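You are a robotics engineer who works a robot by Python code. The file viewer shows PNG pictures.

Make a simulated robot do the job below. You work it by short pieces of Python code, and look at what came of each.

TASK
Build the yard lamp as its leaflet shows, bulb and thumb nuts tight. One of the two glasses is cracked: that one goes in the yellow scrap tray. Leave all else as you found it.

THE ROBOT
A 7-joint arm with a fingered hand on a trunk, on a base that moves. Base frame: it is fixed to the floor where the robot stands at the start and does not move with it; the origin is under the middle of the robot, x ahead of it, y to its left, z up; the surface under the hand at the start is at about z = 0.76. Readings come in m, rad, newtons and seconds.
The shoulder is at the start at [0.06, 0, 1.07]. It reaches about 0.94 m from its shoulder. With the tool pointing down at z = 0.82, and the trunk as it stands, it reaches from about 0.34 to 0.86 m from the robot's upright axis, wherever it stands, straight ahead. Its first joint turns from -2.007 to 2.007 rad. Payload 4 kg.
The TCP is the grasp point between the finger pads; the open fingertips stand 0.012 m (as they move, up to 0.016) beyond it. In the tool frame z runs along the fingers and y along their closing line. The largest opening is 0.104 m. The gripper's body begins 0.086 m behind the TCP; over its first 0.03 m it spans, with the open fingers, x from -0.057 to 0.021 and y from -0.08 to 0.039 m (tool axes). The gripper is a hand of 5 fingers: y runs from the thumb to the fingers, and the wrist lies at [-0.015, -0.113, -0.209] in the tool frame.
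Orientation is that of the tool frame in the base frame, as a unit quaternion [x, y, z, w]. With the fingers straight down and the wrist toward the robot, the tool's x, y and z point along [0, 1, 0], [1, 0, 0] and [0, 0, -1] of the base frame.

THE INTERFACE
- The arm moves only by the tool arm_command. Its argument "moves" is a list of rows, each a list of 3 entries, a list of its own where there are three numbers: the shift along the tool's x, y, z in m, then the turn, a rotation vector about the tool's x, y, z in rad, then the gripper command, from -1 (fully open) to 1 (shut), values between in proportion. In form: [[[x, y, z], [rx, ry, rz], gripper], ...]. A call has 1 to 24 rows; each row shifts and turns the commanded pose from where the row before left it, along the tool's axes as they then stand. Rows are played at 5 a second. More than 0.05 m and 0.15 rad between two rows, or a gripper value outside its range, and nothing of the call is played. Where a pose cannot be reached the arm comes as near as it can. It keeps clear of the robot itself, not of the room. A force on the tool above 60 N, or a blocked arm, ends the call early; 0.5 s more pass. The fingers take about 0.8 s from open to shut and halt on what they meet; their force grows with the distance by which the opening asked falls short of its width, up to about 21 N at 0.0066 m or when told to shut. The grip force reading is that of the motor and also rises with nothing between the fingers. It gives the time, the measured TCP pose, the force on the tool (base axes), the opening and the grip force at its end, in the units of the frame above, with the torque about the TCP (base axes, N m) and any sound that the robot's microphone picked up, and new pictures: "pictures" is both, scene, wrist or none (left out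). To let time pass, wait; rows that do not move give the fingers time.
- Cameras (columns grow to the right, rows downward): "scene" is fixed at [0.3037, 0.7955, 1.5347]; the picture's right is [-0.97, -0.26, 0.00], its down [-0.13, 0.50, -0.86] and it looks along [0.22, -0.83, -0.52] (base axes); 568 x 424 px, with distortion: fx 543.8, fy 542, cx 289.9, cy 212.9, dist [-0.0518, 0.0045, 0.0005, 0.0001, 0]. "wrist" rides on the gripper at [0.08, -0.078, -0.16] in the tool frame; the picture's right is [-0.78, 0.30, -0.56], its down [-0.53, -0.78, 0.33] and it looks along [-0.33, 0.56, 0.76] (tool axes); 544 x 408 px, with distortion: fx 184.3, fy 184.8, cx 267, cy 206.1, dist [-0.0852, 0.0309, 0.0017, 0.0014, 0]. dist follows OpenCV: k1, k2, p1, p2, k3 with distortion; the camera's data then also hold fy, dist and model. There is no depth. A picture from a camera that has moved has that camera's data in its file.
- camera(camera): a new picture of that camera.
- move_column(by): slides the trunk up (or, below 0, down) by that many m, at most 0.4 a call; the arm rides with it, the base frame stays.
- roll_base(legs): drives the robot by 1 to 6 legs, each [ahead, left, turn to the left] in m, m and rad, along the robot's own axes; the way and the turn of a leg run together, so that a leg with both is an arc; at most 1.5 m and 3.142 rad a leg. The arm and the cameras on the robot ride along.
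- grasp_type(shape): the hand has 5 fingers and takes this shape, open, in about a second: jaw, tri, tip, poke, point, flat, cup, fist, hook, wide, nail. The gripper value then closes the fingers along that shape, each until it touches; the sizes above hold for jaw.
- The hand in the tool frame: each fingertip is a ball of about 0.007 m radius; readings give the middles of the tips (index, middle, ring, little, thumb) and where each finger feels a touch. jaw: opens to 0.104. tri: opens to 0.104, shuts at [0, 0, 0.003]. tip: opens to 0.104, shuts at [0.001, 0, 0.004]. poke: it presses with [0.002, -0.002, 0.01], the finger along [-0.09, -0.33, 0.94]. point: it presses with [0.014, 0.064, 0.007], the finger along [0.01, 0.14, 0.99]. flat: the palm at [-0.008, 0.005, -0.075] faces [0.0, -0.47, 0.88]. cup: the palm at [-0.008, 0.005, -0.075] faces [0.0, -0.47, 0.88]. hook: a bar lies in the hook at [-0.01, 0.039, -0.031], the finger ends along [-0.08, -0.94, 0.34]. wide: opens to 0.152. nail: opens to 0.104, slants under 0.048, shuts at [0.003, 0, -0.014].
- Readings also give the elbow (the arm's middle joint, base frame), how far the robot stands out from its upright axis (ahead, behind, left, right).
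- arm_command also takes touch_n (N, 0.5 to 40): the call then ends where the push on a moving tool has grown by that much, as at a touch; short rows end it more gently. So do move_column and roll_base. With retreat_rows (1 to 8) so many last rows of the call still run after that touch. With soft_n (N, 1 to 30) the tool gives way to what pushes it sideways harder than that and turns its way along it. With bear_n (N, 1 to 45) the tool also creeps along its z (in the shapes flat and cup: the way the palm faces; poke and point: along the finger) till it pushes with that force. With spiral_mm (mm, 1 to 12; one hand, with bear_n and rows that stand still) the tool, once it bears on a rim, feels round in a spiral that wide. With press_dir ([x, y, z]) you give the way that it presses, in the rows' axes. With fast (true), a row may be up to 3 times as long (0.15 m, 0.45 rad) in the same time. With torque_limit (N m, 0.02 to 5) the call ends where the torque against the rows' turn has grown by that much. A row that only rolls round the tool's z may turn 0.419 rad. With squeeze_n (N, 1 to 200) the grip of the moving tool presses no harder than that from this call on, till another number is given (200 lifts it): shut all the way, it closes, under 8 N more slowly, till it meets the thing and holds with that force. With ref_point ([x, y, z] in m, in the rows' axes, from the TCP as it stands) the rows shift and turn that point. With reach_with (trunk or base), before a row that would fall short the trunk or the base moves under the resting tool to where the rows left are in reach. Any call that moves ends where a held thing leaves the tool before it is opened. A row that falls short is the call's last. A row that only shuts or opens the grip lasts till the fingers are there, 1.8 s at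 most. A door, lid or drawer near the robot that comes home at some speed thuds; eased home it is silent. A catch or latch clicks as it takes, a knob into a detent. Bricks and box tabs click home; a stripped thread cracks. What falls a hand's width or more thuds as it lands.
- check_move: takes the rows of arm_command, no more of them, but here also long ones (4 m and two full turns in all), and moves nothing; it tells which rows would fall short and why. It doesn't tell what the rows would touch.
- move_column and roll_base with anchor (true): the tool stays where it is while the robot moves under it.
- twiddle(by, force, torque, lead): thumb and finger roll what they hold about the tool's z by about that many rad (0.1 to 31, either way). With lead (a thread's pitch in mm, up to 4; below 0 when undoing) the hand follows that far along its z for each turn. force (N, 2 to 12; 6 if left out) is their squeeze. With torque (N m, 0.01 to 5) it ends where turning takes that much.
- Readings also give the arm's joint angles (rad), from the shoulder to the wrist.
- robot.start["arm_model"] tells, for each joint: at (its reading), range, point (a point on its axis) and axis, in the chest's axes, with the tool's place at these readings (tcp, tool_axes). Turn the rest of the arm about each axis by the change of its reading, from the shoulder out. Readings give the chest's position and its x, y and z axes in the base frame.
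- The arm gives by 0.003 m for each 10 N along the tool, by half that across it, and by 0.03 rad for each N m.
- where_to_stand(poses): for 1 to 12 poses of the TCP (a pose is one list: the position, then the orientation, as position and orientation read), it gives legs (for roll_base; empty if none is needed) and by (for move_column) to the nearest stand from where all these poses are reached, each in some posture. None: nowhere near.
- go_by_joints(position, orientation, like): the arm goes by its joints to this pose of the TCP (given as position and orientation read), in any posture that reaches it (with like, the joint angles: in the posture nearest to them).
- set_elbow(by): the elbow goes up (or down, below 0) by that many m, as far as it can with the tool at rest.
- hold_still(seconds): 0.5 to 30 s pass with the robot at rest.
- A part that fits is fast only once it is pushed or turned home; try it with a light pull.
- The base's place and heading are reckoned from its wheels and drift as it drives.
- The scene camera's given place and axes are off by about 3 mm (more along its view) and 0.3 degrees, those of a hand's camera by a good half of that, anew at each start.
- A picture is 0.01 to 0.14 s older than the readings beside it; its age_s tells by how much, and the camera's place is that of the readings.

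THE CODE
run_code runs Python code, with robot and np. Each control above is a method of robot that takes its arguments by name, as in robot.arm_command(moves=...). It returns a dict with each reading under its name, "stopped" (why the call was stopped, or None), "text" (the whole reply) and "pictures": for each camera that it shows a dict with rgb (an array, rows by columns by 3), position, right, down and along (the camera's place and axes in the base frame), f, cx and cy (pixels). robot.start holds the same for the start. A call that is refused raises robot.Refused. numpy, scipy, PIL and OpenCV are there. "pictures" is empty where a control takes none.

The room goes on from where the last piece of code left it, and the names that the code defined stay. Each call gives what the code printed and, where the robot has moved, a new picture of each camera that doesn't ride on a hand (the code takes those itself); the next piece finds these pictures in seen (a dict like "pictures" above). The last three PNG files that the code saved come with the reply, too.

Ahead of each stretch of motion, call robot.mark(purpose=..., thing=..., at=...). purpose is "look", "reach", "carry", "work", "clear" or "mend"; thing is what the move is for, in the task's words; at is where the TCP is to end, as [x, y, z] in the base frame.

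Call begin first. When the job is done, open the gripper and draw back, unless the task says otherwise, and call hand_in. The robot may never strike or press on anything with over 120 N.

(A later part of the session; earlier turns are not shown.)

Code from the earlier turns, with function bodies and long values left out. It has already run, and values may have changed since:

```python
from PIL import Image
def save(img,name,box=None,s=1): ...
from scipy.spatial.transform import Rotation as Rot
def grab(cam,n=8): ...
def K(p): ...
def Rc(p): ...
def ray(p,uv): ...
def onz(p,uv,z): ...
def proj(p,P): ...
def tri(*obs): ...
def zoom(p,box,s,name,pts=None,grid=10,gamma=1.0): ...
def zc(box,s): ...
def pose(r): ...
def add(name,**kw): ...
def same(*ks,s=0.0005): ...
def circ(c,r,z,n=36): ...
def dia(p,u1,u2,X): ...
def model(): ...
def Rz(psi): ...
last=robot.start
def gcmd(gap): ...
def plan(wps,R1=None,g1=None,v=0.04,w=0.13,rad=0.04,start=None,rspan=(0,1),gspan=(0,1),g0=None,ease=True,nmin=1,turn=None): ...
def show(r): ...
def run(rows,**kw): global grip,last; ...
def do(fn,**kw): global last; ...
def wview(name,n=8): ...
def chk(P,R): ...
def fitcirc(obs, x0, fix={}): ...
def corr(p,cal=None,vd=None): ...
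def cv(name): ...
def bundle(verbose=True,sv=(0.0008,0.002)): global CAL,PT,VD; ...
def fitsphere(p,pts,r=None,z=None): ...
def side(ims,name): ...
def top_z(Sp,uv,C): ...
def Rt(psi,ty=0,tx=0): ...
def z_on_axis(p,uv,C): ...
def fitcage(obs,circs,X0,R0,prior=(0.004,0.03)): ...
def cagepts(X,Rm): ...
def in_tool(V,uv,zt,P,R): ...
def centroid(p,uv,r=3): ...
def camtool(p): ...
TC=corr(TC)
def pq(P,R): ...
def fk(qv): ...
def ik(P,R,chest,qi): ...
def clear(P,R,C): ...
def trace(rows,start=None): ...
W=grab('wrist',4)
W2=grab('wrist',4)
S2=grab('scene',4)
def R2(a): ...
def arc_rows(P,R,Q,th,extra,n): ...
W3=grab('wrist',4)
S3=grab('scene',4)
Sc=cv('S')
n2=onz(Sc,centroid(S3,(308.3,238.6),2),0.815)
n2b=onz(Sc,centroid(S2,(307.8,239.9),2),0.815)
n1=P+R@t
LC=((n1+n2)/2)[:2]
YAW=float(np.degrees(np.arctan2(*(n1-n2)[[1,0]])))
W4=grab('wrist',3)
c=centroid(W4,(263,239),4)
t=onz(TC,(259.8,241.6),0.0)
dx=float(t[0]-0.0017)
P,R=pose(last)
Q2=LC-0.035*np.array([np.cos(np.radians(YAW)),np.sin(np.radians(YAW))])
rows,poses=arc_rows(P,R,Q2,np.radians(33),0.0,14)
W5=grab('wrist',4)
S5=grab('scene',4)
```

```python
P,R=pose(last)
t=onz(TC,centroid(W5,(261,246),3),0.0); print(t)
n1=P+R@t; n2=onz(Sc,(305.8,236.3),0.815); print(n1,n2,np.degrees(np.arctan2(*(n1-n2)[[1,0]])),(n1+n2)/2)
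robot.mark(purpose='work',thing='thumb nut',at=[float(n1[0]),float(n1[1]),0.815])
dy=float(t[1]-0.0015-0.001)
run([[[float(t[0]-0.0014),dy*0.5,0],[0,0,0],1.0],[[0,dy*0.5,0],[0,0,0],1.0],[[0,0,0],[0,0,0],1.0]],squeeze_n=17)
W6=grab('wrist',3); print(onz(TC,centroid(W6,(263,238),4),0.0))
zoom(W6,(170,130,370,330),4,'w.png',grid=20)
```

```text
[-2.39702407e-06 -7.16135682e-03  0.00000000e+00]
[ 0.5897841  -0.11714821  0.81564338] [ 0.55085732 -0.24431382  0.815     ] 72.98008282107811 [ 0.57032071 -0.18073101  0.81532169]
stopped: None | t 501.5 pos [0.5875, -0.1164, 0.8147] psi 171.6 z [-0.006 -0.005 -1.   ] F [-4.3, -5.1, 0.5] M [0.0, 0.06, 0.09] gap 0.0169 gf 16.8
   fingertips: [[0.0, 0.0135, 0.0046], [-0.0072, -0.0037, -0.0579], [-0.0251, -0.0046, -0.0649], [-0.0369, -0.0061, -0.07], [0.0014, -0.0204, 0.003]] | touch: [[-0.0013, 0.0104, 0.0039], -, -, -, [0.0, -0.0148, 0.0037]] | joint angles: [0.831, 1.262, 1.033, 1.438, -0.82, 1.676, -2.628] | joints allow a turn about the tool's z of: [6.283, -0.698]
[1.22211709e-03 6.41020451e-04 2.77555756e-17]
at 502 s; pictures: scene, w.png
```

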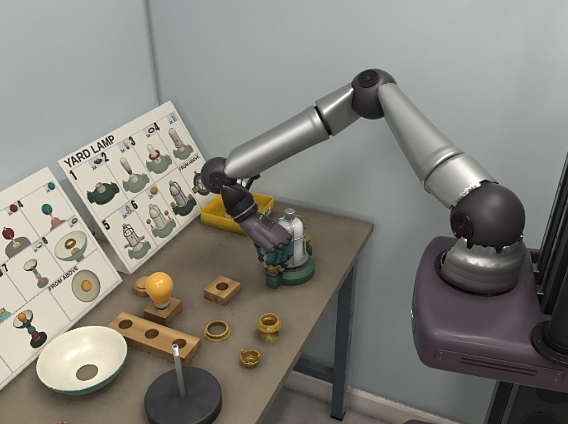

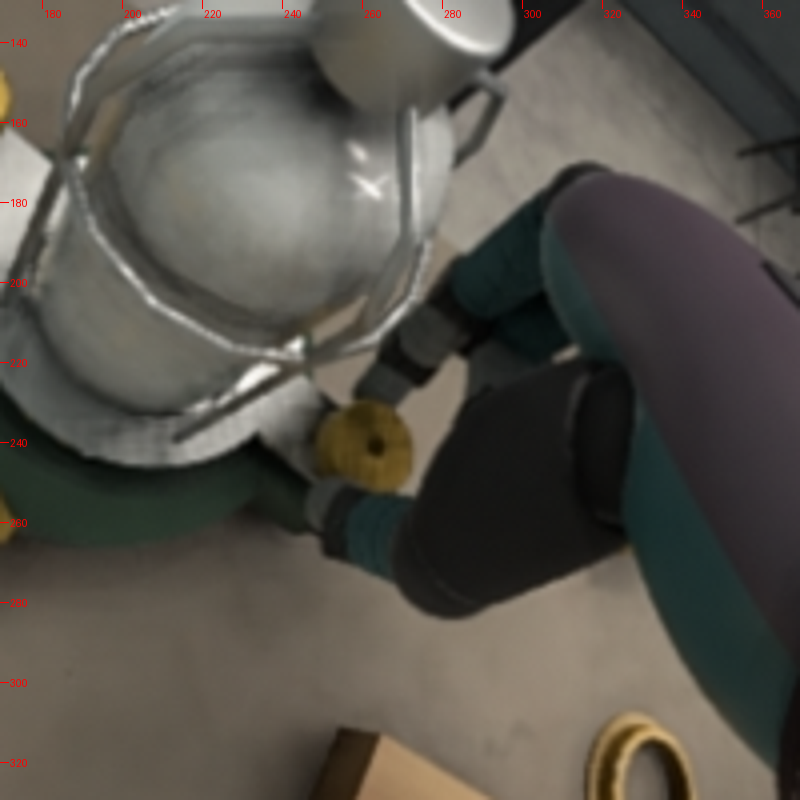

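```python
r=run([[[0.0012,0.001,0],[0,0,0],1.0],[[0,0,0],[0,0,0],1.0]])
mz=r['moment'][2]; F=np.array(r['wrist_force']); print(mz,F)
lim=float(np.clip(0.19-mz,0.06,0.19))
if np.linalg.norm(F[:2])<5:
    r=run([[[0,0,0],[0,0,0.02],1.0]]*16,torque_limit=lim,ref_point=[-0.0005,-0.002,0])
W7=grab('wrist',3); S7=grab('scene',3)
zoom(W7,(170,130,370,330),4,'w.png',grid=20)
zoom(S7,(225,185,335,295),8,'s.png',grid=20)
```

```text
stopped: None | t 502.0 pos [0.5875, -0.1163, 0.8147] psi 171.7 z [-0.005 -0.007 -1.   ] F [-2.2, -4.6, 0.5] M [0.02, 0.06, 0.06] gap 0.0166 gf 17.3
   fingertips: [[0.0019, 0.0131, 0.0041], [-0.0072, -0.0037, -0.0579], [-0.0251, -0.0046, -0.0649], [-0.0369, -0.0061, -0.07], [0.0014, -0.0204, 0.003]] | touch: [[0.0003, 0.0104, 0.0039], -, -, -, [0.0003, -0.0164, 0.0026]] | joint angles: [0.833, 1.26, 1.033, 1.442, -0.82, 1.674, -2.63] | joints allow a turn about the tool's z of: [6.283, -0.698]
0.06 [-2.2 -4.6  0.5]
at 502 s; pictures: scene, w.png, s.png
```

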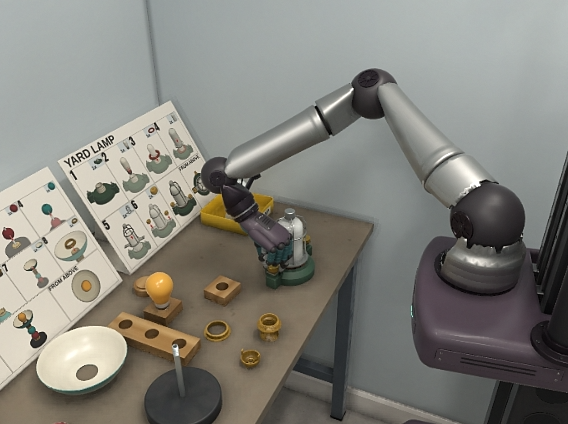

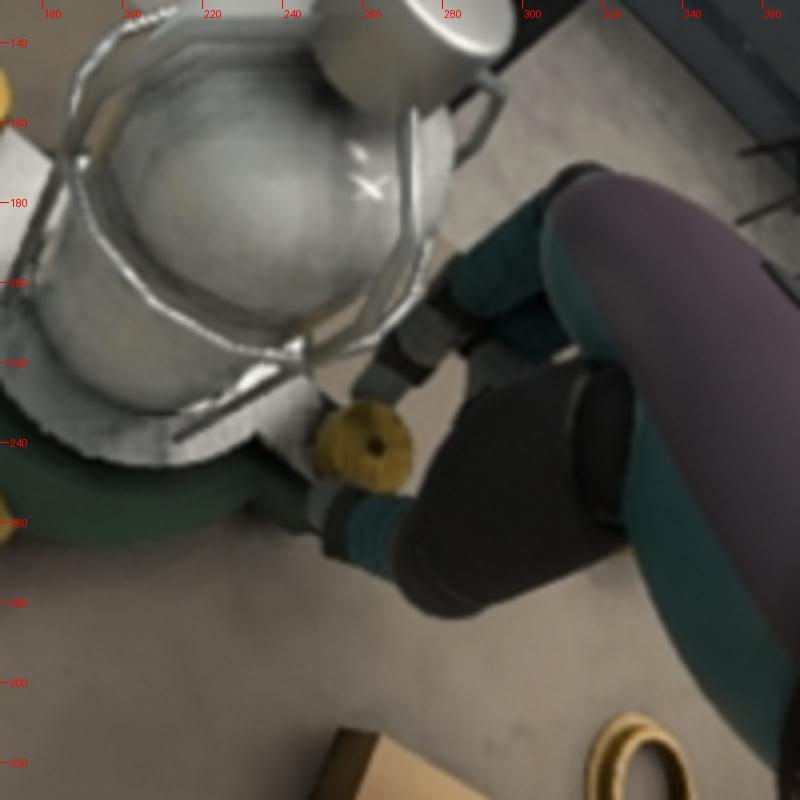

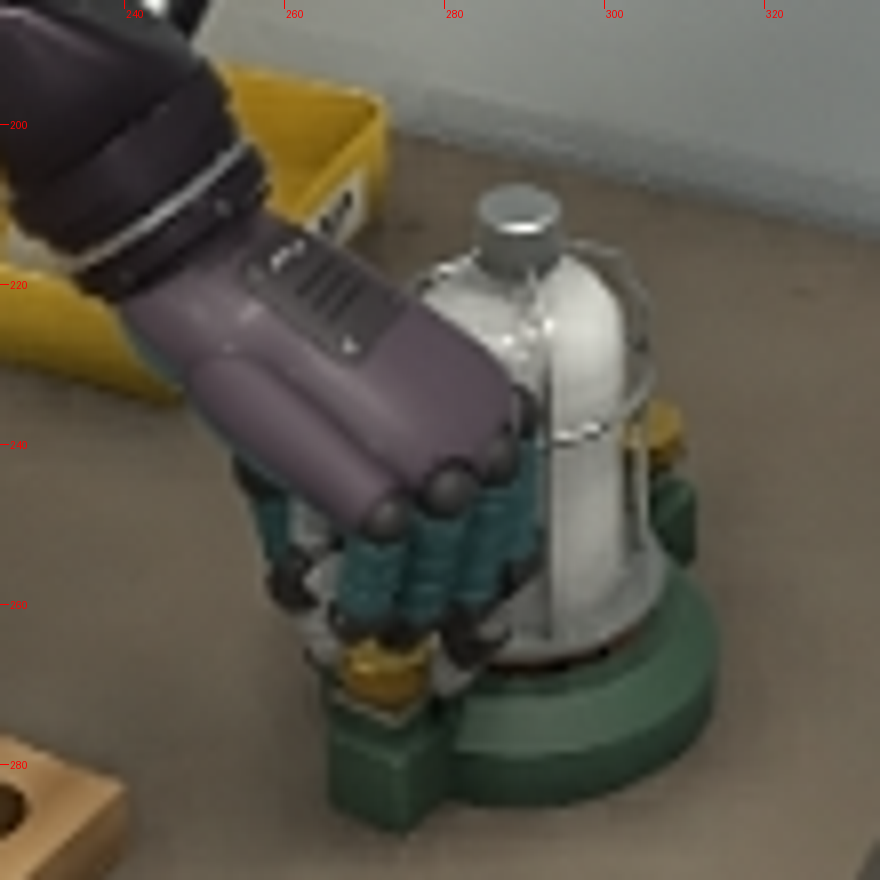

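```python
t=onz(TC,centroid(W7,(263,241),3),0.0); print(t)
r=run([[[-0.0003,-0.001,0],[0,0,0],gcmd(0.032)],[[0,0,0],[0,0,0],gcmd(0.032)]])
W8=grab('wrist',3); c=centroid(W8,(263,240),4); t=onz(TC,c,0.0); print(c,t)
zoom(W8,(170,130,370,330),4,'w.png',grid=20)
```

```text
[-0.00027072 -0.00072164  0.        ]
stopped: None | t 503.0 pos [0.59, -0.1139, 0.8148] psi 171.6 z [ 0.003 -0.003 -1.   ] F [0.5, 0.0, -0.8] M [-0.01, 0.0, 0.0] gap 0.0358 gf 0.1
   fingertips: [[0.0012, 0.0237, 0.0039], [-0.0078, -0.0035, -0.0526], [-0.0249, -0.007, -0.0603], [-0.0367, -0.0073, -0.0666], [0.0001, -0.0248, 0.003]] | joint angles: [0.836, 1.267, 1.049, 1.44, -0.829, 1.679, -2.623] | joints allow a turn about the tool's z of: [6.283, -0.698]
[262.47362399 238.60834868] [0.00168056 0.00108795 0.        ]
at 503 s; pictures: scene, w.png
```

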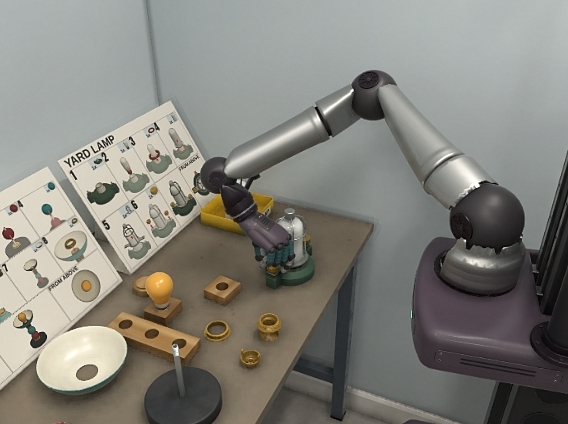

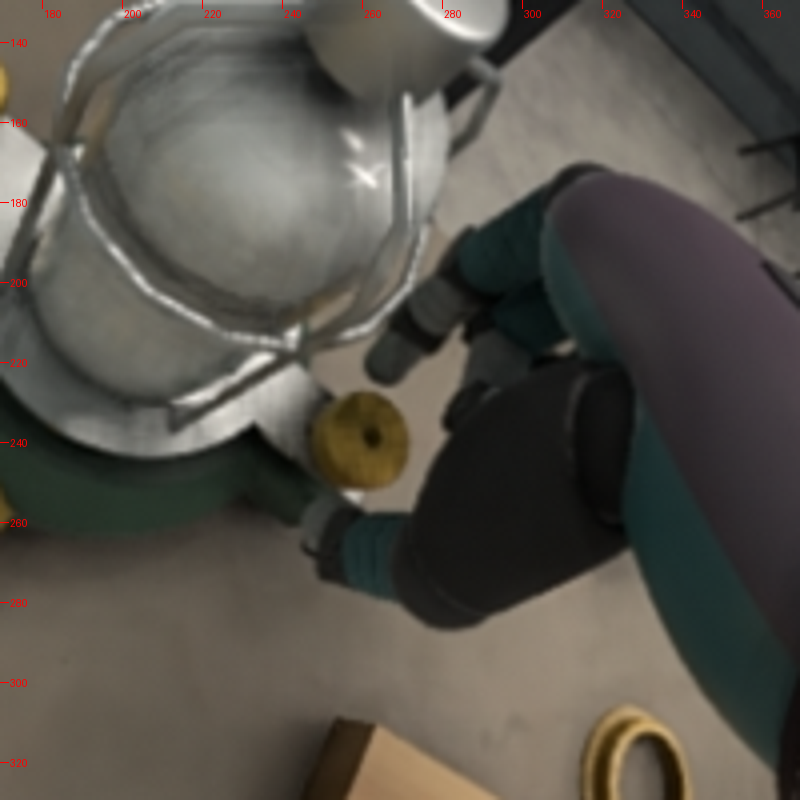

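```python
r=run([[[0.0002,-0.0003,0],[0,0,0],1.0]],squeeze_n=17)
F=np.array(r['wrist_force'])
if np.linalg.norm(F[:2])<4:
    r=run([[[0,0,0],[0,0,0.02],1.0]]*18,torque_limit=0.18,ref_point=[0.0005,-0.001,0])
W9=grab('wrist',3); S9=grab('scene',3)
zoom(W9,(170,130,370,330),4,'w.png',grid=20)
zoom(S9,(225,185,335,295),8,'s.png',grid=20)
```

```text
stopped: None | t 504.8 pos [0.5897, -0.1153, 0.8137] psi 171.6 z [ 0.003 -0.003 -1.   ] F [0.7, -0.1, -0.9] M [0.0, 0.01, -0.01] gap 0.0205 gf 7.9
   fingertips: [[-0.0006, 0.0169, 0.0036], [-0.0077, -0.004, -0.0554], [-0.0243, -0.0076, -0.063], [-0.0361, -0.0074, -0.068], [-0.0009, -0.0199, 0.0025]] | touch: [[0.0009, 0.0123, 0.0043], -, -, -, [-0.0002, -0.013, 0.0027]] | joint angles: [0.836, 1.267, 1.049, 1.436, -0.827, 1.681, -2.623] | joints allow a turn about the tool's z of: [6.283, -0.698]
stopped: stopped in row 16: the torque grew by the amount asked; the commanded pose is now the measured one | t 509.2 pos [0.5892, -0.1152, 0.8133] psi 155.7 z [-0.006 -0.002 -1.   ] F [1.8, 0.4, -0.3] M [-0.02, 0.02, 0.18] gap 0.021 gf 16.8
   fingertips: [[-0.0003, 0.0158, 0.0035], [-0.0074, -0.003, -0.0594], [-0.0246, -0.0035, -0.0663], [-0.0373, -0.006, -0.0702], [-0.0008, -0.0195, 0.0017]] | touch: [[-0.0002, 0.0121, 0.0029], -, -, -, [0.0, -0.0139, 0.0024]] | joint angles: [0.885, 1.269, 1.04, 1.419, -0.712, 1.614, -2.45] | joints allow a turn about the tool's z of: [6.283, -1.047] | stopped in row 16: the torque grew by the amount asked; the commanded pose is now the measured one
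at 509 s; pictures: scene, w.png, s.png
```

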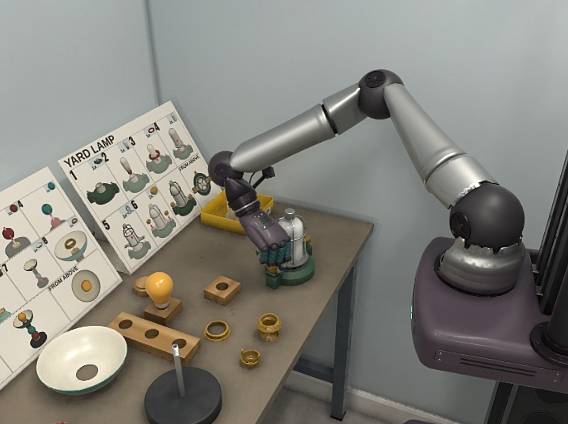

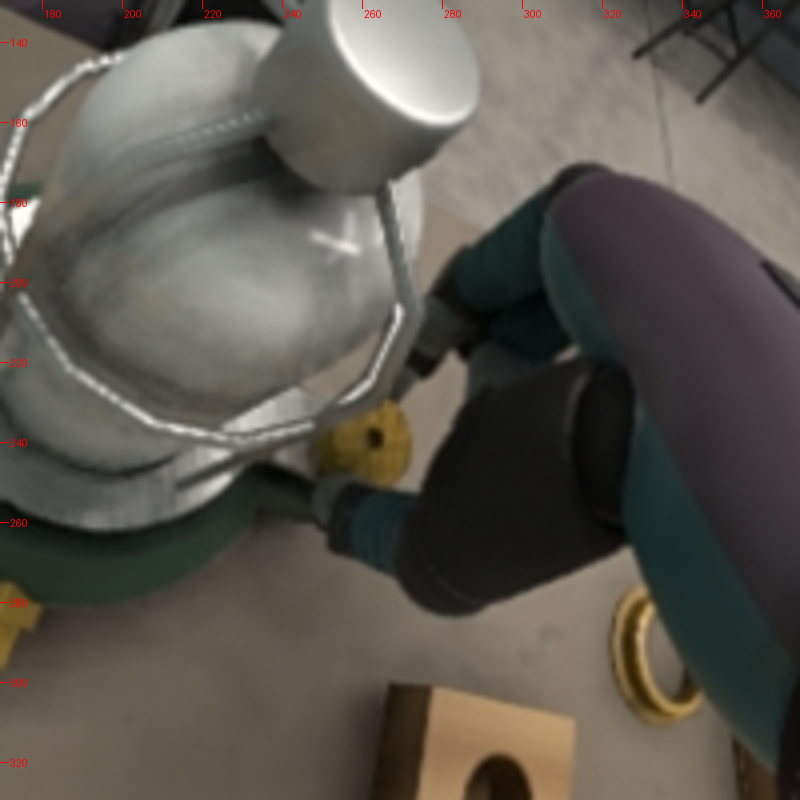

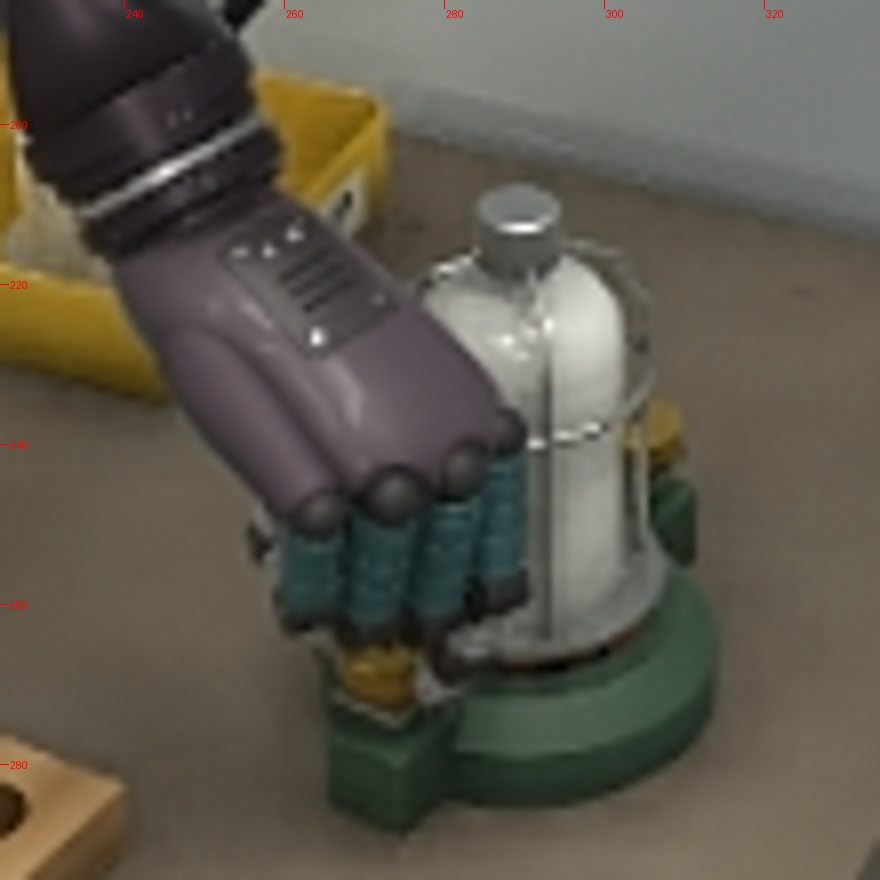

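```python
W9=grab('wrist',16)
def enh(p,c,r=15,s=14):
    u,v=int(round(c[0])),int(round(c[1])); a=p['rgb'][v-r:v+r+1,u-r:u+r+1].astype(np.float32)
    g=a[...,0]*0.6+a[...,1]*0.4; m=(a[...,0]-a[...,2])>35
    lo,hi=np.percentile(g[m],3),np.percentile(g[m],99); g=np.clip((g-lo)/(hi-lo),0,1)*255
    return Image.fromarray(g.astype(np.uint8)).resize(((2*r+1)*s,)*2,Image.BICUBIC).convert('RGB')
ims=[enh(p,(261,239)) for p in (W,W2,W4,W7,W8,W9)]
w=ims[0].width; out=Image.new('RGB',(3*w,2*w))
for i,im in enumerate(ims): out.paste(im,((i%3)*w,(i//3)*w))
out.save('n.png')
```

```text
at 509 s; pictures: n.png
```

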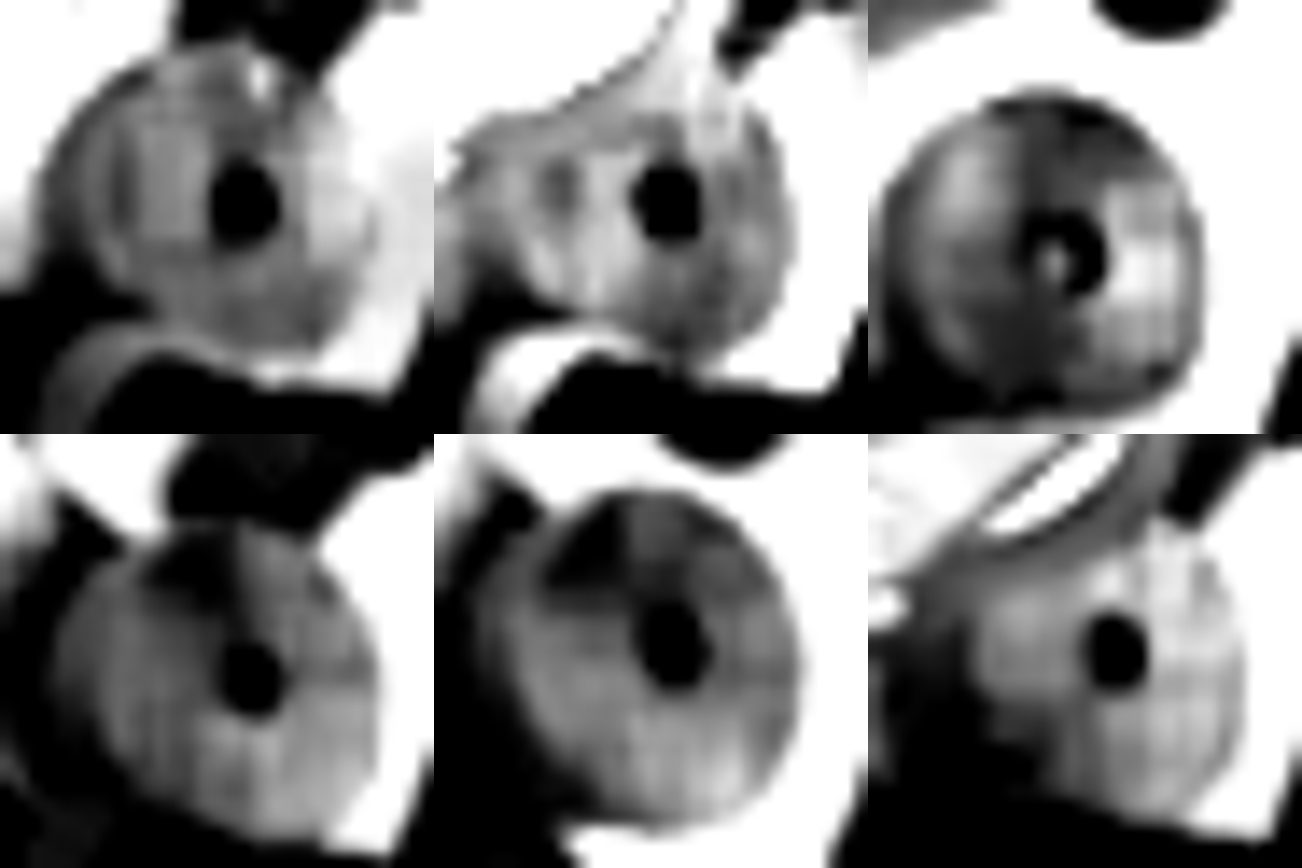

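```python
P,R=pose(last); LC=((n1+n2)/2)[:2]; YAW=73.0
print([clear(P,Rot.from_rotvec([0,0,-a]).as_matrix()@R,LC) for a in (0,0.05,0.1,0.15)])
r=run([[[0,0,0],[0,0,0.015],1.0]]*6,torque_limit=0.06,squeeze_n=20,ref_point=[0,-0.001,0])
print(r['text'])
Wa=grab('wrist',3); Sa=grab('scene',3)
zoom(Wa,(170,130,370,330),4,'w.png',grid=20)
zoom(Sa,(225,185,335,295),8,'s.png',grid=20)
```

```text
[(0.007, 8), (0.007, 8), (0.007, 8), (0.007, 8)]
stopped: None | t 510.6 pos [0.5898, -0.1149, 0.8134] psi 150.9 z [-0.005  0.004 -1.   ] F [2.1, -1.0, -0.7] M [-0.02, 0.01, 0.21] gap 0.0204 gf 20.4
   fingertips: [[-0.0003, 0.0158, 0.0035], [-0.0074, -0.003, -0.0594], [-0.0246, -0.0035, -0.0663], [-0.0373, -0.006, -0.0702], [0.0001, -0.018, 0.0018]] | touch: [[0.0, 0.0119, 0.0034], -, -, -, [0.0008, -0.0129, 0.0023]] | joint angles: [0.902, 1.267, 1.038, 1.419, -0.679, 1.587, -2.398] | joints allow a turn about the tool's z of: [6.283, -1.047]
t: 510.6
position: [0.5898, -0.1149, 0.8134]
orientation: [-0.507, 0.862, 0.003, -0.001]
wrist_force: [2.1, -1.0, -0.7]
moment: [-0.02, 0.01, 0.21]
finger_gap: 0.0204
gripper_force: 20.4
shape: tip
fingertips: [[-0.0003, 0.0158, 0.0035], [-0.0074, -0.003, -0.0594], [-0.0246, -0.0035, -0.0663], [-0.0373, -0.006, -0.0702], [0.0001, -0.018, 0.0018]]
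touch: [[0.0, 0.0119, 0.0034], -, -, -, [0.0008, -0.0129, 0.0023]]
joint angles: [0.902, 1.267, 1.038, 1.419, -0.679, 1.587, -2.398]
elbow: [0.3982, -0.2604, 1.1757]
joints allow a turn about the tool's z of: [6.283, -1.047]
trunk travel left (down, up): [-0.652, 0.338]
robot x, y, heading: [0.1311, -0.0027, 0.001]
stands out: [0.624, 0.276, 0.276, 0.342]
chest position: [0.1328, -0.0015, 1.0718]
chest axes: [[1.0, 0.003, -0.0018], [-0.003, 1.0, 0.0006], [0.0018, -0.0006, 1.0]]
at 511 s; pictures: scene, w.png, s.png
```

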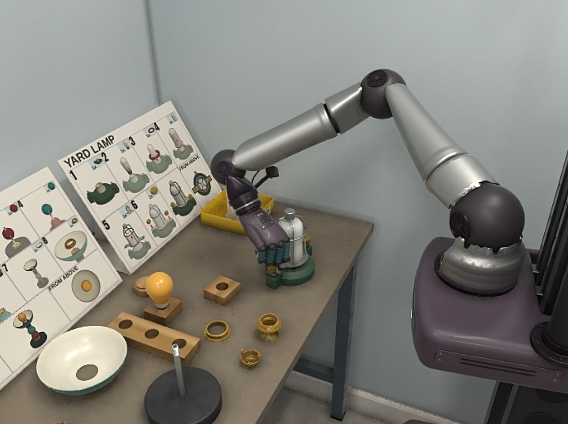

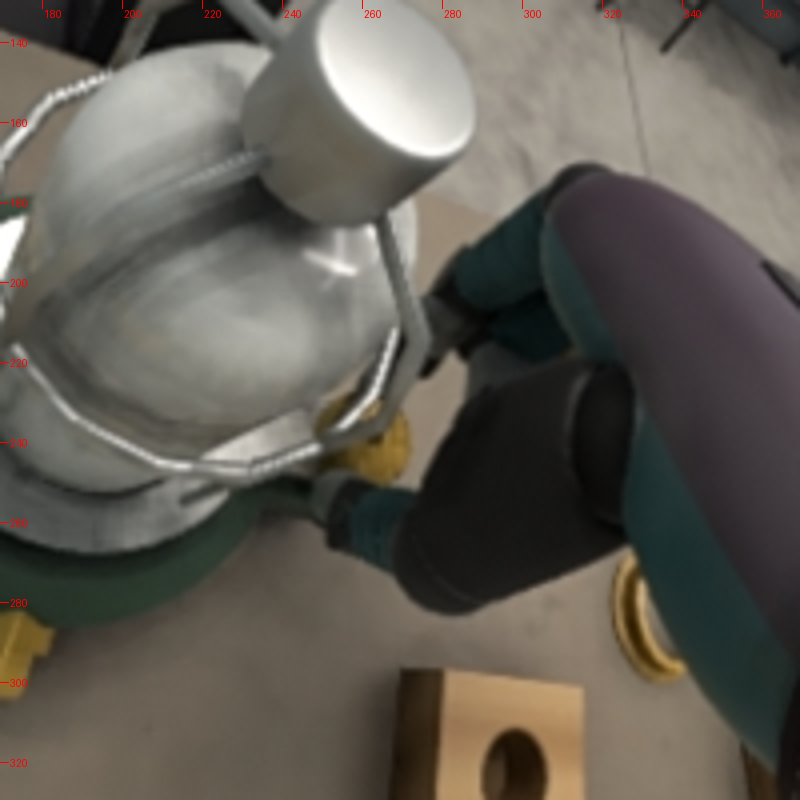

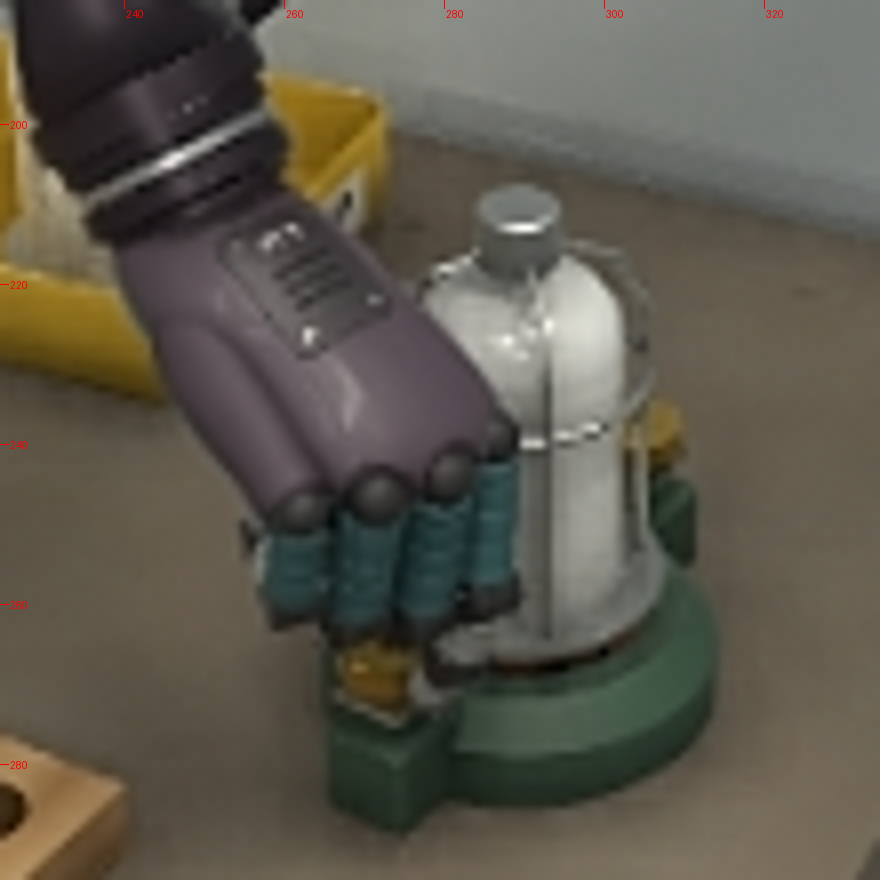

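```python
r=robot.camera(camera='wrist'); print([k for k in r.keys()])
def mom(n=6):
    ms=[]
    for i in range(n):
        r=robot.camera(camera='wrist')
        if 'moment' not in r: return None
        ms.append(list(r['moment'])+list(r['wrist_force']))
    return np.round(np.mean(ms,0),3),np.round(np.std(ms,0),3)
print(mom())
```

```text
['stopped', 'text', 'taken', 'pictures']
None
at 511 s; pictures: none, as the robot has not moved
```

```python
r=run([[[0,0,0],[0,0,0],1.0]]+[[[0,0,0],[0,0,0.013],1.0]]*3,torque_limit=0.15,squeeze_n=12,ref_point=[0,-0.001,0])
ms=[r['moment']]
for i in range(3):
    r=robot.hold_still(seconds=0.5); ms.append(r['moment']); print(r['moment'],r['wrist_force'],r['gripper_force'],r.get('mean force'))
print(np.mean(ms,0))
```

```text
stopped: None | t 511.8 pos [0.5899, -0.115, 0.8134] psi 148.6 z [-0.005  0.002 -1.   ] F [1.3, 0.5, 0.9] M [0.0, 0.0, 0.21] gap 0.0206 gf 12.3
   fingertips: [[-0.0004, 0.0167, 0.0042], [-0.0074, -0.003, -0.0594], [-0.0246, -0.0035, -0.0663], [-0.0373, -0.006, -0.0702], [0.0017, -0.0192, 0.0033]] | touch: [[-0.0002, 0.0121, 0.0044], -, -, -, [0.0009, -0.0132, 0.0035]] | joint angles: [0.911, 1.267, 1.037, 1.419, -0.665, 1.574, -2.375] | joints allow a turn about the tool's z of: [6.283, -1.047]
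[-0.04, -0.02, 0.18] [1.6, -0.2, 1.6] 11.8 [1.93, -0.11, 1.75]
[-0.01, -0.02, 0.2] [2.2, -1.3, 2.3] 11.7 [1.56, -0.5, 1.67]
[-0.03, -0.03, 0.23] [0.9, -0.3, 1.2] 12.6 [1.64, -0.36, 1.85]
[-0.02   -0.0175  0.205 ]
at 513 s; pictures: scene
```

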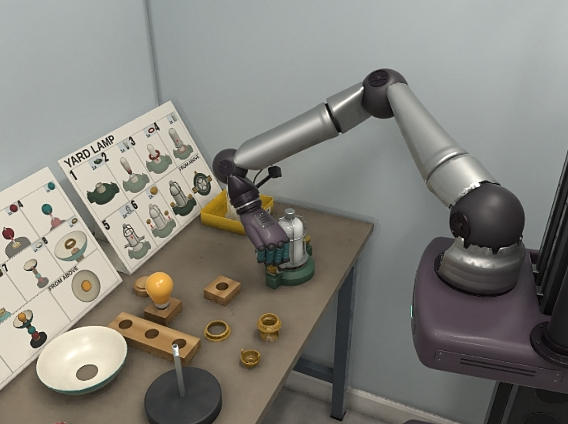

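```python
last=r
P,R=pose(last)
print([clear(P,Rot.from_rotvec([0,0,a]).as_matrix()@R,LC) for a in (0,0.2,0.4,0.5,0.6,0.7)])
robot.mark(purpose='work',thing='thumb nut',at=[float(P[0]),float(P[1]),0.8138])
g=gcmd(0.033)
rows=[[[0,0,0],[0,0,0],g],[[0,0,0],[0,0,-0.08],g]]+[[[0,0,0],[0,0,-0.14],g]]*3+[[[0,0,0],[0,0,-0.07],g]]
print(robot.check_move(moves=rows)['text'])
r=run(rows,touch_n=4)
Wb=grab('wrist',3); c=centroid(Wb,(263,238),4); t=onz(TC,c,-0.001); print(c,t)
zoom(Wb,(170,130,370,330),4,'w.png',grid=20)
```

```text
[(0.007, 8), (0.007, 8), (0.007, 8), (0.007, 8), (0.007, 8), (0.006, 7)]
every row is in reach
fingertips at the last pose, as now bent (base frame): [[0.574, -0.115, 0.811], [0.593, -0.107, 0.874], [0.594, -0.09, 0.881], [0.596, -0.078, 0.885], [0.609, -0.116, 0.812]]
stopped: None | t 515.5 pos [0.5895, -0.1153, 0.8145] psi -179.4 z [-0.007  0.001 -1.   ] F [0.4, -0.1, -0.4] M [-0.01, 0.02, 0.02] gap 0.0349 gf 0.1
   fingertips: [[-0.0004, 0.0235, 0.0038], [-0.0078, -0.0037, -0.0471], [-0.0259, -0.0066, -0.0554], [-0.0358, -0.0083, -0.0623], [-0.0007, -0.0249, 0.0029]] | joint angles: [0.806, 1.257, 1.038, 1.452, -0.881, 1.707, -2.733] | joints allow a turn about the tool's z of: [6.283, -0.524]
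[262.8248177  238.95160212] [ 0.00165513  0.00046276 -0.001     ]
at 516 s; pictures: scene, w.png
```

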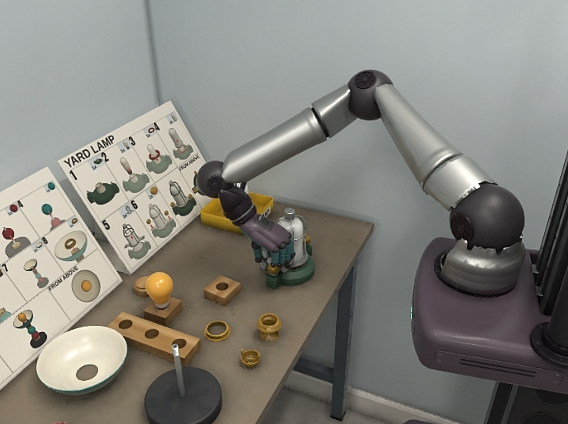

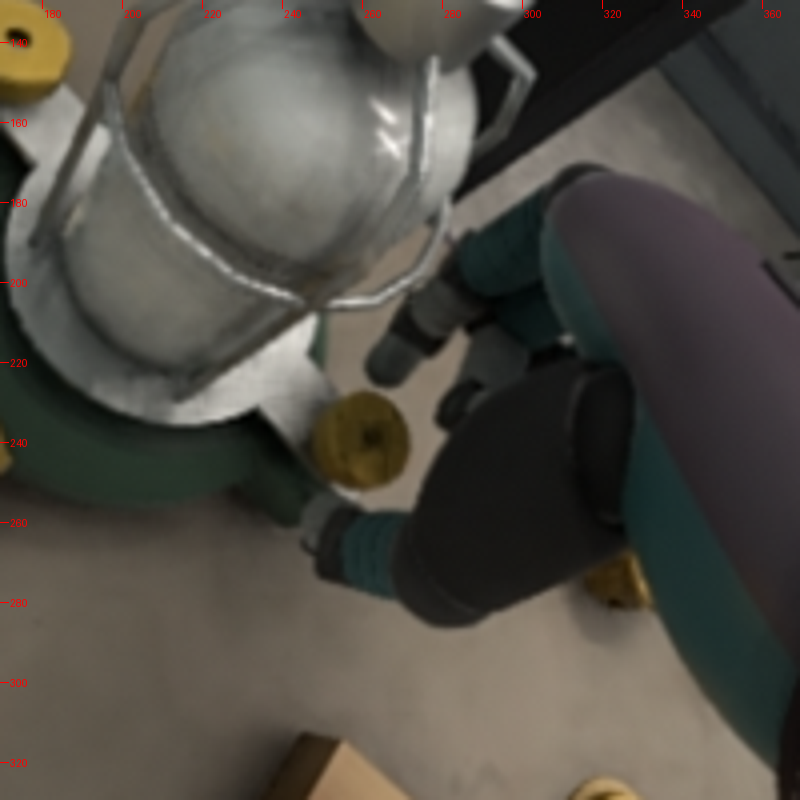

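```python
def stroke(total=0.56,chunks=(0.08,0.16,0.16,0.16),sq=17,tmax=0.28,shift=(0,0),ref=(0.0003,-0.0005,0)):
    global last
    r=run([[[shift[0],shift[1],0],[0,0,0],1.0]],squeeze_n=sq)
    mz=0.0; log=[]
    if np.linalg.norm(r['wrist_force'][:2])>4: print('side pull'); return log
    a=0
    for ch in chunks:
        n=int(round(ch/0.04))
        r=run([[[0,0,0],[0,0,ch/n],1.0]]*n,torque_limit=float(max(0.06,tmax+0.02-mz)),ref_point=list(ref))
        a+=ch; mz=r['moment'][2]; ft=np.array(r['fingertips']); log.append((round(a,2),mz,r['gripper_force'],ft[0][0],ft[4][0]))
        if r['stopped'] or mz>=tmax or abs(ft[0][0])>0.003 or abs(ft[4][0])>0.003 or np.linalg.norm(r['wrist_force'][:2])>5: break
    return log
print(stroke(shift=(0.0002,-0.0003)))
Wc=grab('wrist',3); Sc_=grab('scene',3)
zoom(Wc,(170,130,370,330),4,'w.png',grid=20)
zoom(Sc_,(225,185,335,295),8,'s.png',grid=20)
```

```text
stopped: None | t 517.2 pos [0.5905, -0.114, 0.8147] psi -179.4 z [-0.007  0.001 -1.   ] F [1.2, 1.2, 0.2] M [-0.04, 0.02, -0.02] gap 0.0227 gf 16.7
   fingertips: [[0.0009, 0.0156, 0.0034], [-0.0079, -0.0041, -0.0545], [-0.025, -0.007, -0.0626], [-0.0355, -0.0066, -0.0666], [0.0009, -0.0177, 0.0031]] | touch: [[0.0013, 0.0126, 0.0037], -, -, -, [0.0, -0.0128, 0.0024]] | joint angles: [0.805, 1.257, 1.038, 1.45, -0.88, 1.707, -2.733] | joints allow a turn about the tool's z of: [6.283, -0.524]
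stopped: None | t 518.0 pos [0.5905, -0.115, 0.8162] psi 176.4 z [-0.008  0.003 -1.   ] F [3.2, 0.7, -1.0] M [0.01, -0.04, 0.02] gap 0.0227 gf 16.9
   fingertips: [[0.0009, 0.0156, 0.0034], [-0.0082, -0.0022, -0.059], [-0.0245, -0.0054, -0.0653], [-0.037, -0.0052, -0.0702], [-0.0007, -0.0185, 0.0027]] | touch: [[0.0013, 0.0123, 0.0033], -, -, -, [-0.0008, -0.013, 0.0026]] | joint angles: [0.815, 1.258, 1.037, 1.44, -0.846, 1.696, -2.688] | joints allow a turn about the tool's z of: [6.283, -0.524]
stopped: None | t 519.2 pos [0.5904, -0.1155, 0.8162] psi 167.2 z [-0.007 -0.001 -1.   ] F [0.9, 1.3, 0.7] M [-0.02, 0.01, 0.13] gap 0.022 gf 16.4
   fingertips: [[0.0025, 0.016, 0.0028], [-0.0082, -0.0022, -0.059], [-0.0249, -0.0038, -0.0644], [-0.037, -0.0052, -0.0702], [-0.0033, -0.0181, 0.002]] | touch: [[0.001, 0.0114, 0.0032], -, -, -, [-0.0025, -0.0132, 0.0032]] | joint angles: [0.84, 1.26, 1.03, 1.422, -0.78, 1.665, -2.587] | joints allow a turn about the tool's z of: [6.283, -0.698]
[(0.08, 0.02, 16.9, np.float64(0.0009), np.float64(-0.0007)), (0.24, 0.13, 16.4, np.float64(0.0025), np.float64(-0.0033))]
at 519 s; pictures: scene, w.png, s.png
```

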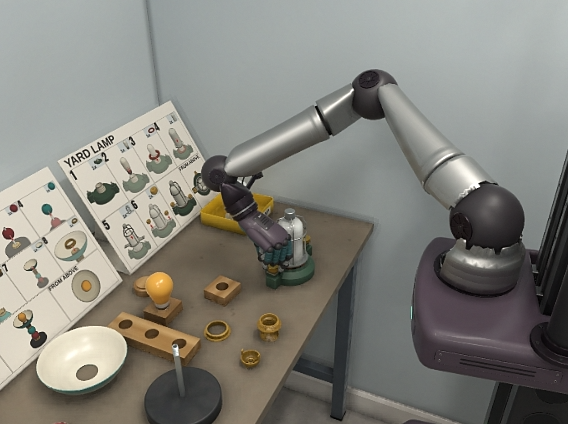

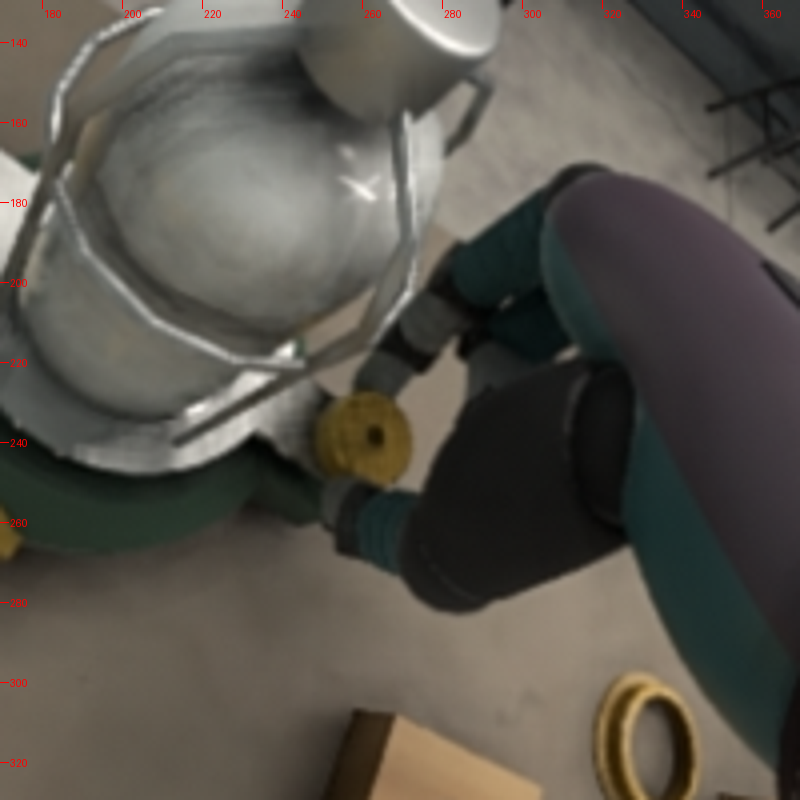

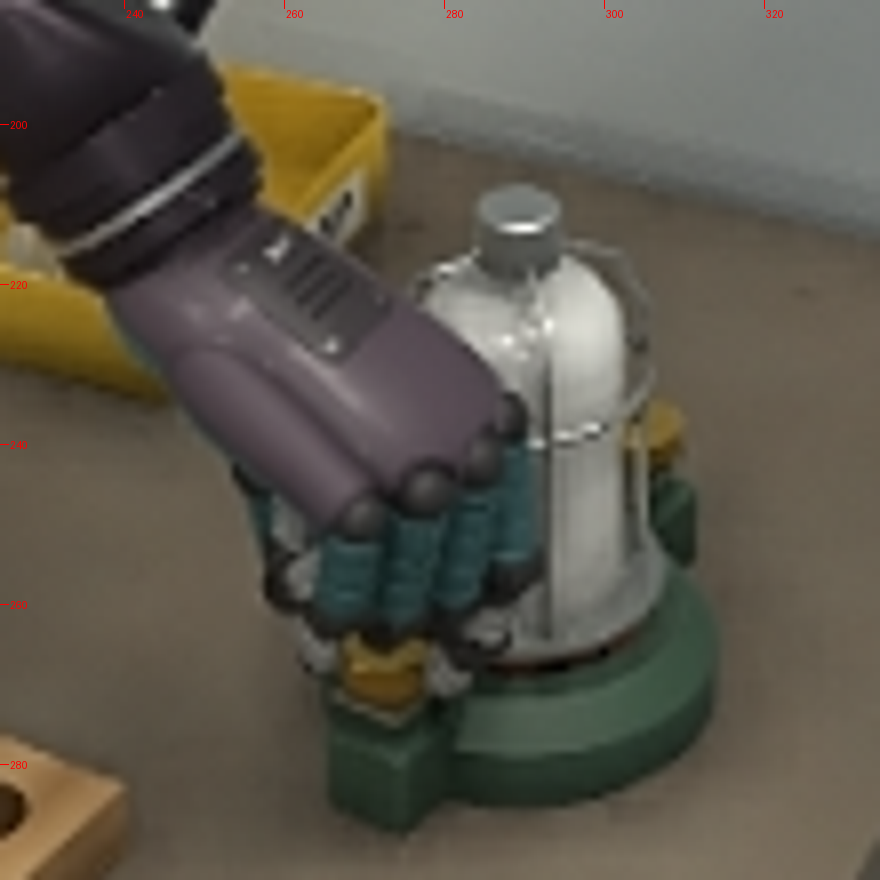

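```python
log=[]; mz=0.13
for k in range(4):
    r=run([[[0,0,0],[0,0,0.04],1.0]]*2,torque_limit=0.15,ref_point=[0.0,-0.001,0])
    mz=r['moment'][2]; ft=np.array(r['fingertips']); log.append((mz,float(ft[0][0]),float(ft[4][0])))
    if r['stopped'] or mz>=0.27 or abs(ft[0][0]+ft[4][0])>0.004 or np.linalg.norm(r['wrist_force'][:2])>5: break
print(log)
Wc=grab('wrist',3); Sc_=grab('scene',3)
zoom(Wc,(170,130,370,330),4,'w.png',grid=20)
zoom(Sc_,(225,185,335,295),8,'s.png',grid=20)
```

```text
stopped: None | t 519.9 pos [0.5903, -0.1155, 0.8161] psi 162.6 z [-0.012 -0.001 -1.   ] F [2.3, 0.4, 0.3] M [-0.01, -0.03, 0.18] gap 0.022 gf 16.8
   fingertips: [[0.0025, 0.016, 0.0028], [-0.0082, -0.0022, -0.059], [-0.0249, -0.0038, -0.0644], [-0.037, -0.0052, -0.0702], [-0.0031, -0.0177, 0.0014]] | touch: [[0.0012, 0.0119, 0.0031], -, -, -, [-0.0017, -0.0129, 0.0026]] | joint angles: [0.852, 1.262, 1.028, 1.415, -0.747, 1.649, -2.536] | joints allow a turn about the tool's z of: [6.283, -0.873]
stopped: None | t 520.7 pos [0.5902, -0.1155, 0.8162] psi 158.4 z [-0.006  0.001 -1.   ] F [0.3, 0.3, -0.6] M [-0.02, 0.01, 0.26] gap 0.0206 gf 17.2
   fingertips: [[0.0003, 0.016, 0.0031], [-0.0082, -0.0022, -0.059], [-0.0249, -0.0038, -0.0644], [-0.037, -0.0052, -0.0702], [-0.0017, -0.0189, 0.0032]] | touch: [[-0.0004, 0.0127, 0.0028], -, -, -, [-0.0011, -0.0147, 0.0028]] | joint angles: [0.871, 1.26, 1.028, 1.417, -0.717, 1.623, -2.491] | joints allow a turn about the tool's z of: [6.283, -0.873]
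stopped: None | t 521.4 pos [0.5908, -0.1152, 0.816] psi 153.6 z [-0.008  0.002 -1.   ] F [-1.4, 0.5, 0.7] M [-0.01, 0.04, 0.29] gap 0.0206 gf 17.6
   fingertips: [[0.0001, 0.0173, 0.0038], [-0.0082, -0.0022, -0.059], [-0.0249, -0.0038, -0.0644], [-0.037, -0.0052, -0.0702], [-0.0005, -0.0173, 0.003]] | touch: [[-0.0012, 0.0125, 0.0042], -, -, -, [-0.0005, -0.0128, 0.0028]] | joint angles: [0.89, 1.269, 1.038, 1.41, -0.695, 1.609, -2.431] | joints allow a turn about the tool's z of: [6.283, -1.047]
[(0.18, 0.0025, -0.0031), (0.26, 0.0003, -0.0017), (0.29, 0.0001, -0.0005)]
at 521 s; pictures: scene, w.png, s.png
```

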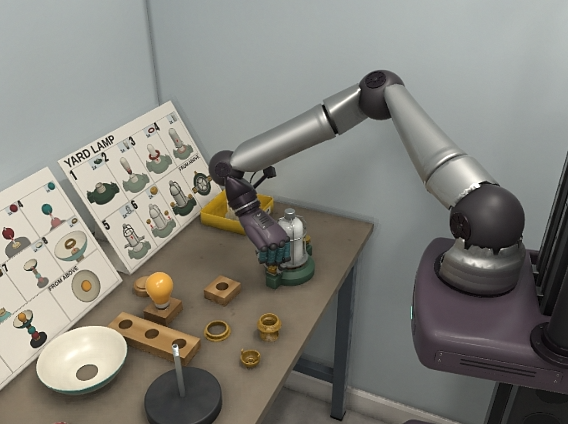

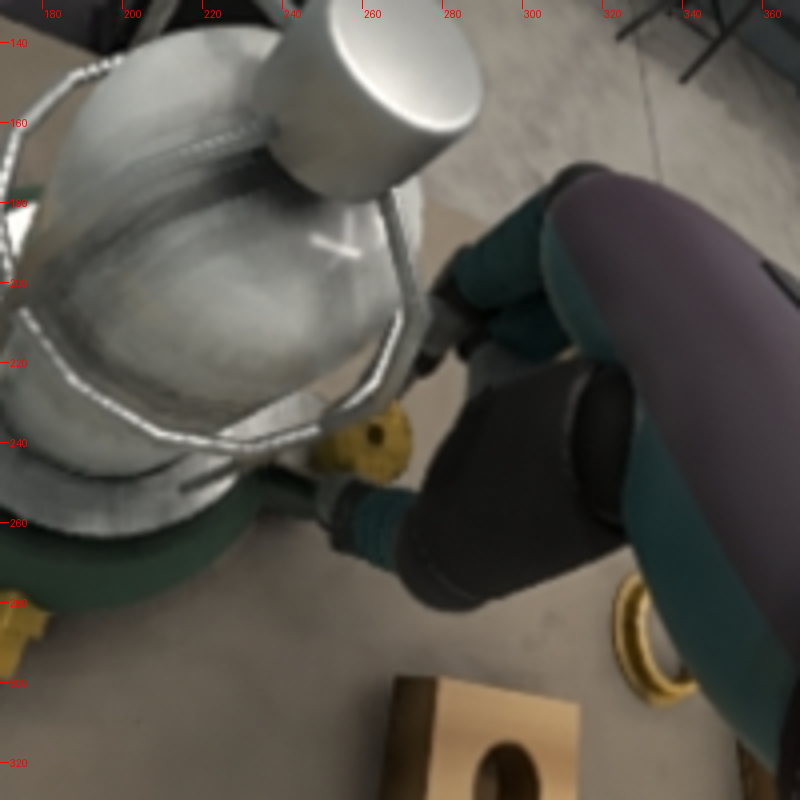

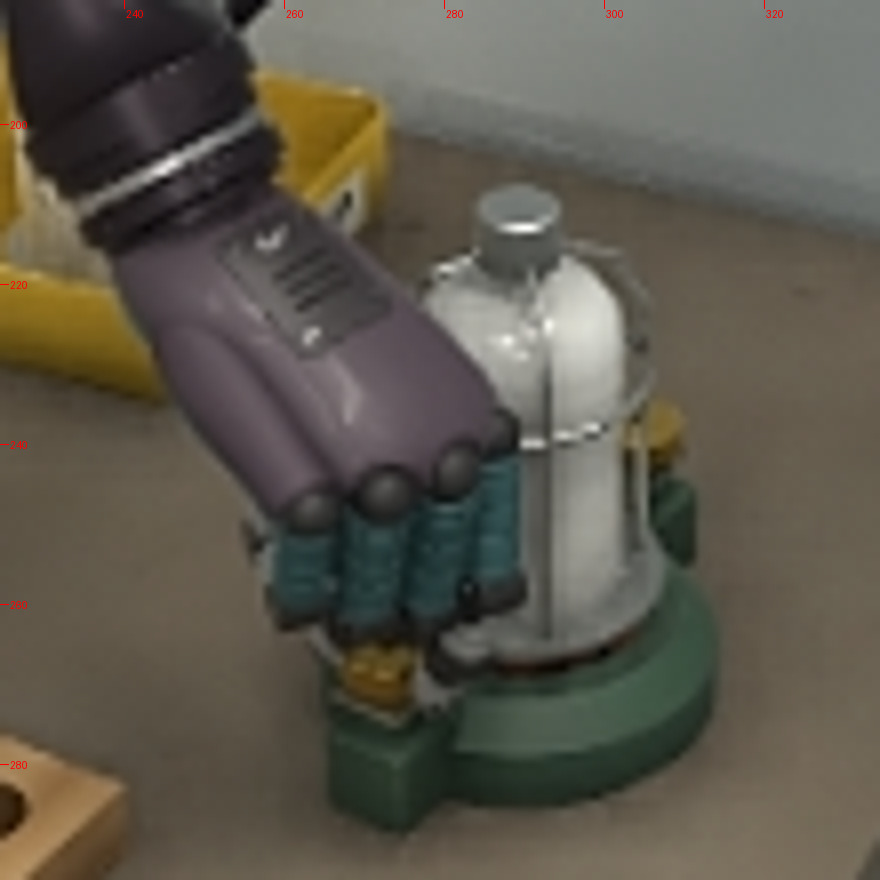

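```python
log=[]
for k in range(2):
    r=run([[[0,0,0],[0,0,0.02],1.0]]*2,torque_limit=0.1,ref_point=[0.0,-0.001,0],squeeze_n=20)
    mz=r['moment'][2]; ft=np.array(r['fingertips']); log.append((mz,float(ft[0][0]),float(ft[4][0])))
    if r['stopped'] or mz>=0.35 or abs(ft[0][0]+ft[4][0])>0.004 or np.linalg.norm(r['wrist_force'][:2])>5: break
print(log)
Wc=grab('wrist',3); Sc_=grab('scene',3)
zoom(Wc,(170,130,370,330),4,'w.png',grid=20)
zoom(Sc_,(225,185,335,295),8,'s.png',grid=20)
```

```text
stopped: None | t 522.2 pos [0.591, -0.115, 0.8162] psi 151.4 z [-0.011 -0.002 -1.   ] F [-1.4, 0.4, -0.5] M [0.0, 0.03, 0.28] gap 0.02 gf 19.8
   fingertips: [[0.0001, 0.0173, 0.0038], [-0.0082, -0.0022, -0.059], [-0.0249, -0.0038, -0.0644], [-0.037, -0.0052, -0.0702], [-0.0005, -0.0173, 0.003]] | touch: [[-0.0001, 0.0127, 0.0041], -, -, -, [-0.0001, -0.0136, 0.0034]] | joint angles: [0.895, 1.267, 1.037, 1.412, -0.681, 1.597, -2.403] | joints allow a turn about the tool's z of: [6.283, -1.047]
stopped: None | t 522.9 pos [0.5921, -0.1127, 0.8157] psi 149.1 z [-0.005  0.004 -1.   ] F [2.3, 4.5, 0.9] M [0.03, 0.02, 0.21] gap 0.0199 gf 20.1
   fingertips: [[0.0001, 0.0173, 0.0038], [-0.0082, -0.0022, -0.059], [-0.0249, -0.0038, -0.0644], [-0.037, -0.0052, -0.0702], [0.0013, -0.0185, 0.0032]] | touch: [[0.0015, 0.0125, 0.0037], -, -, -, [0.0023, -0.0134, 0.0035]] | joint angles: [0.906, 1.267, 1.038, 1.415, -0.665, 1.578, -2.379] | joints allow a turn about the tool's z of: [6.283, -1.047]
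[(0.28, 0.0001, -0.0005), (0.21, 0.0001, 0.0013)]
at 523 s; pictures: scene, w.png, s.png
```

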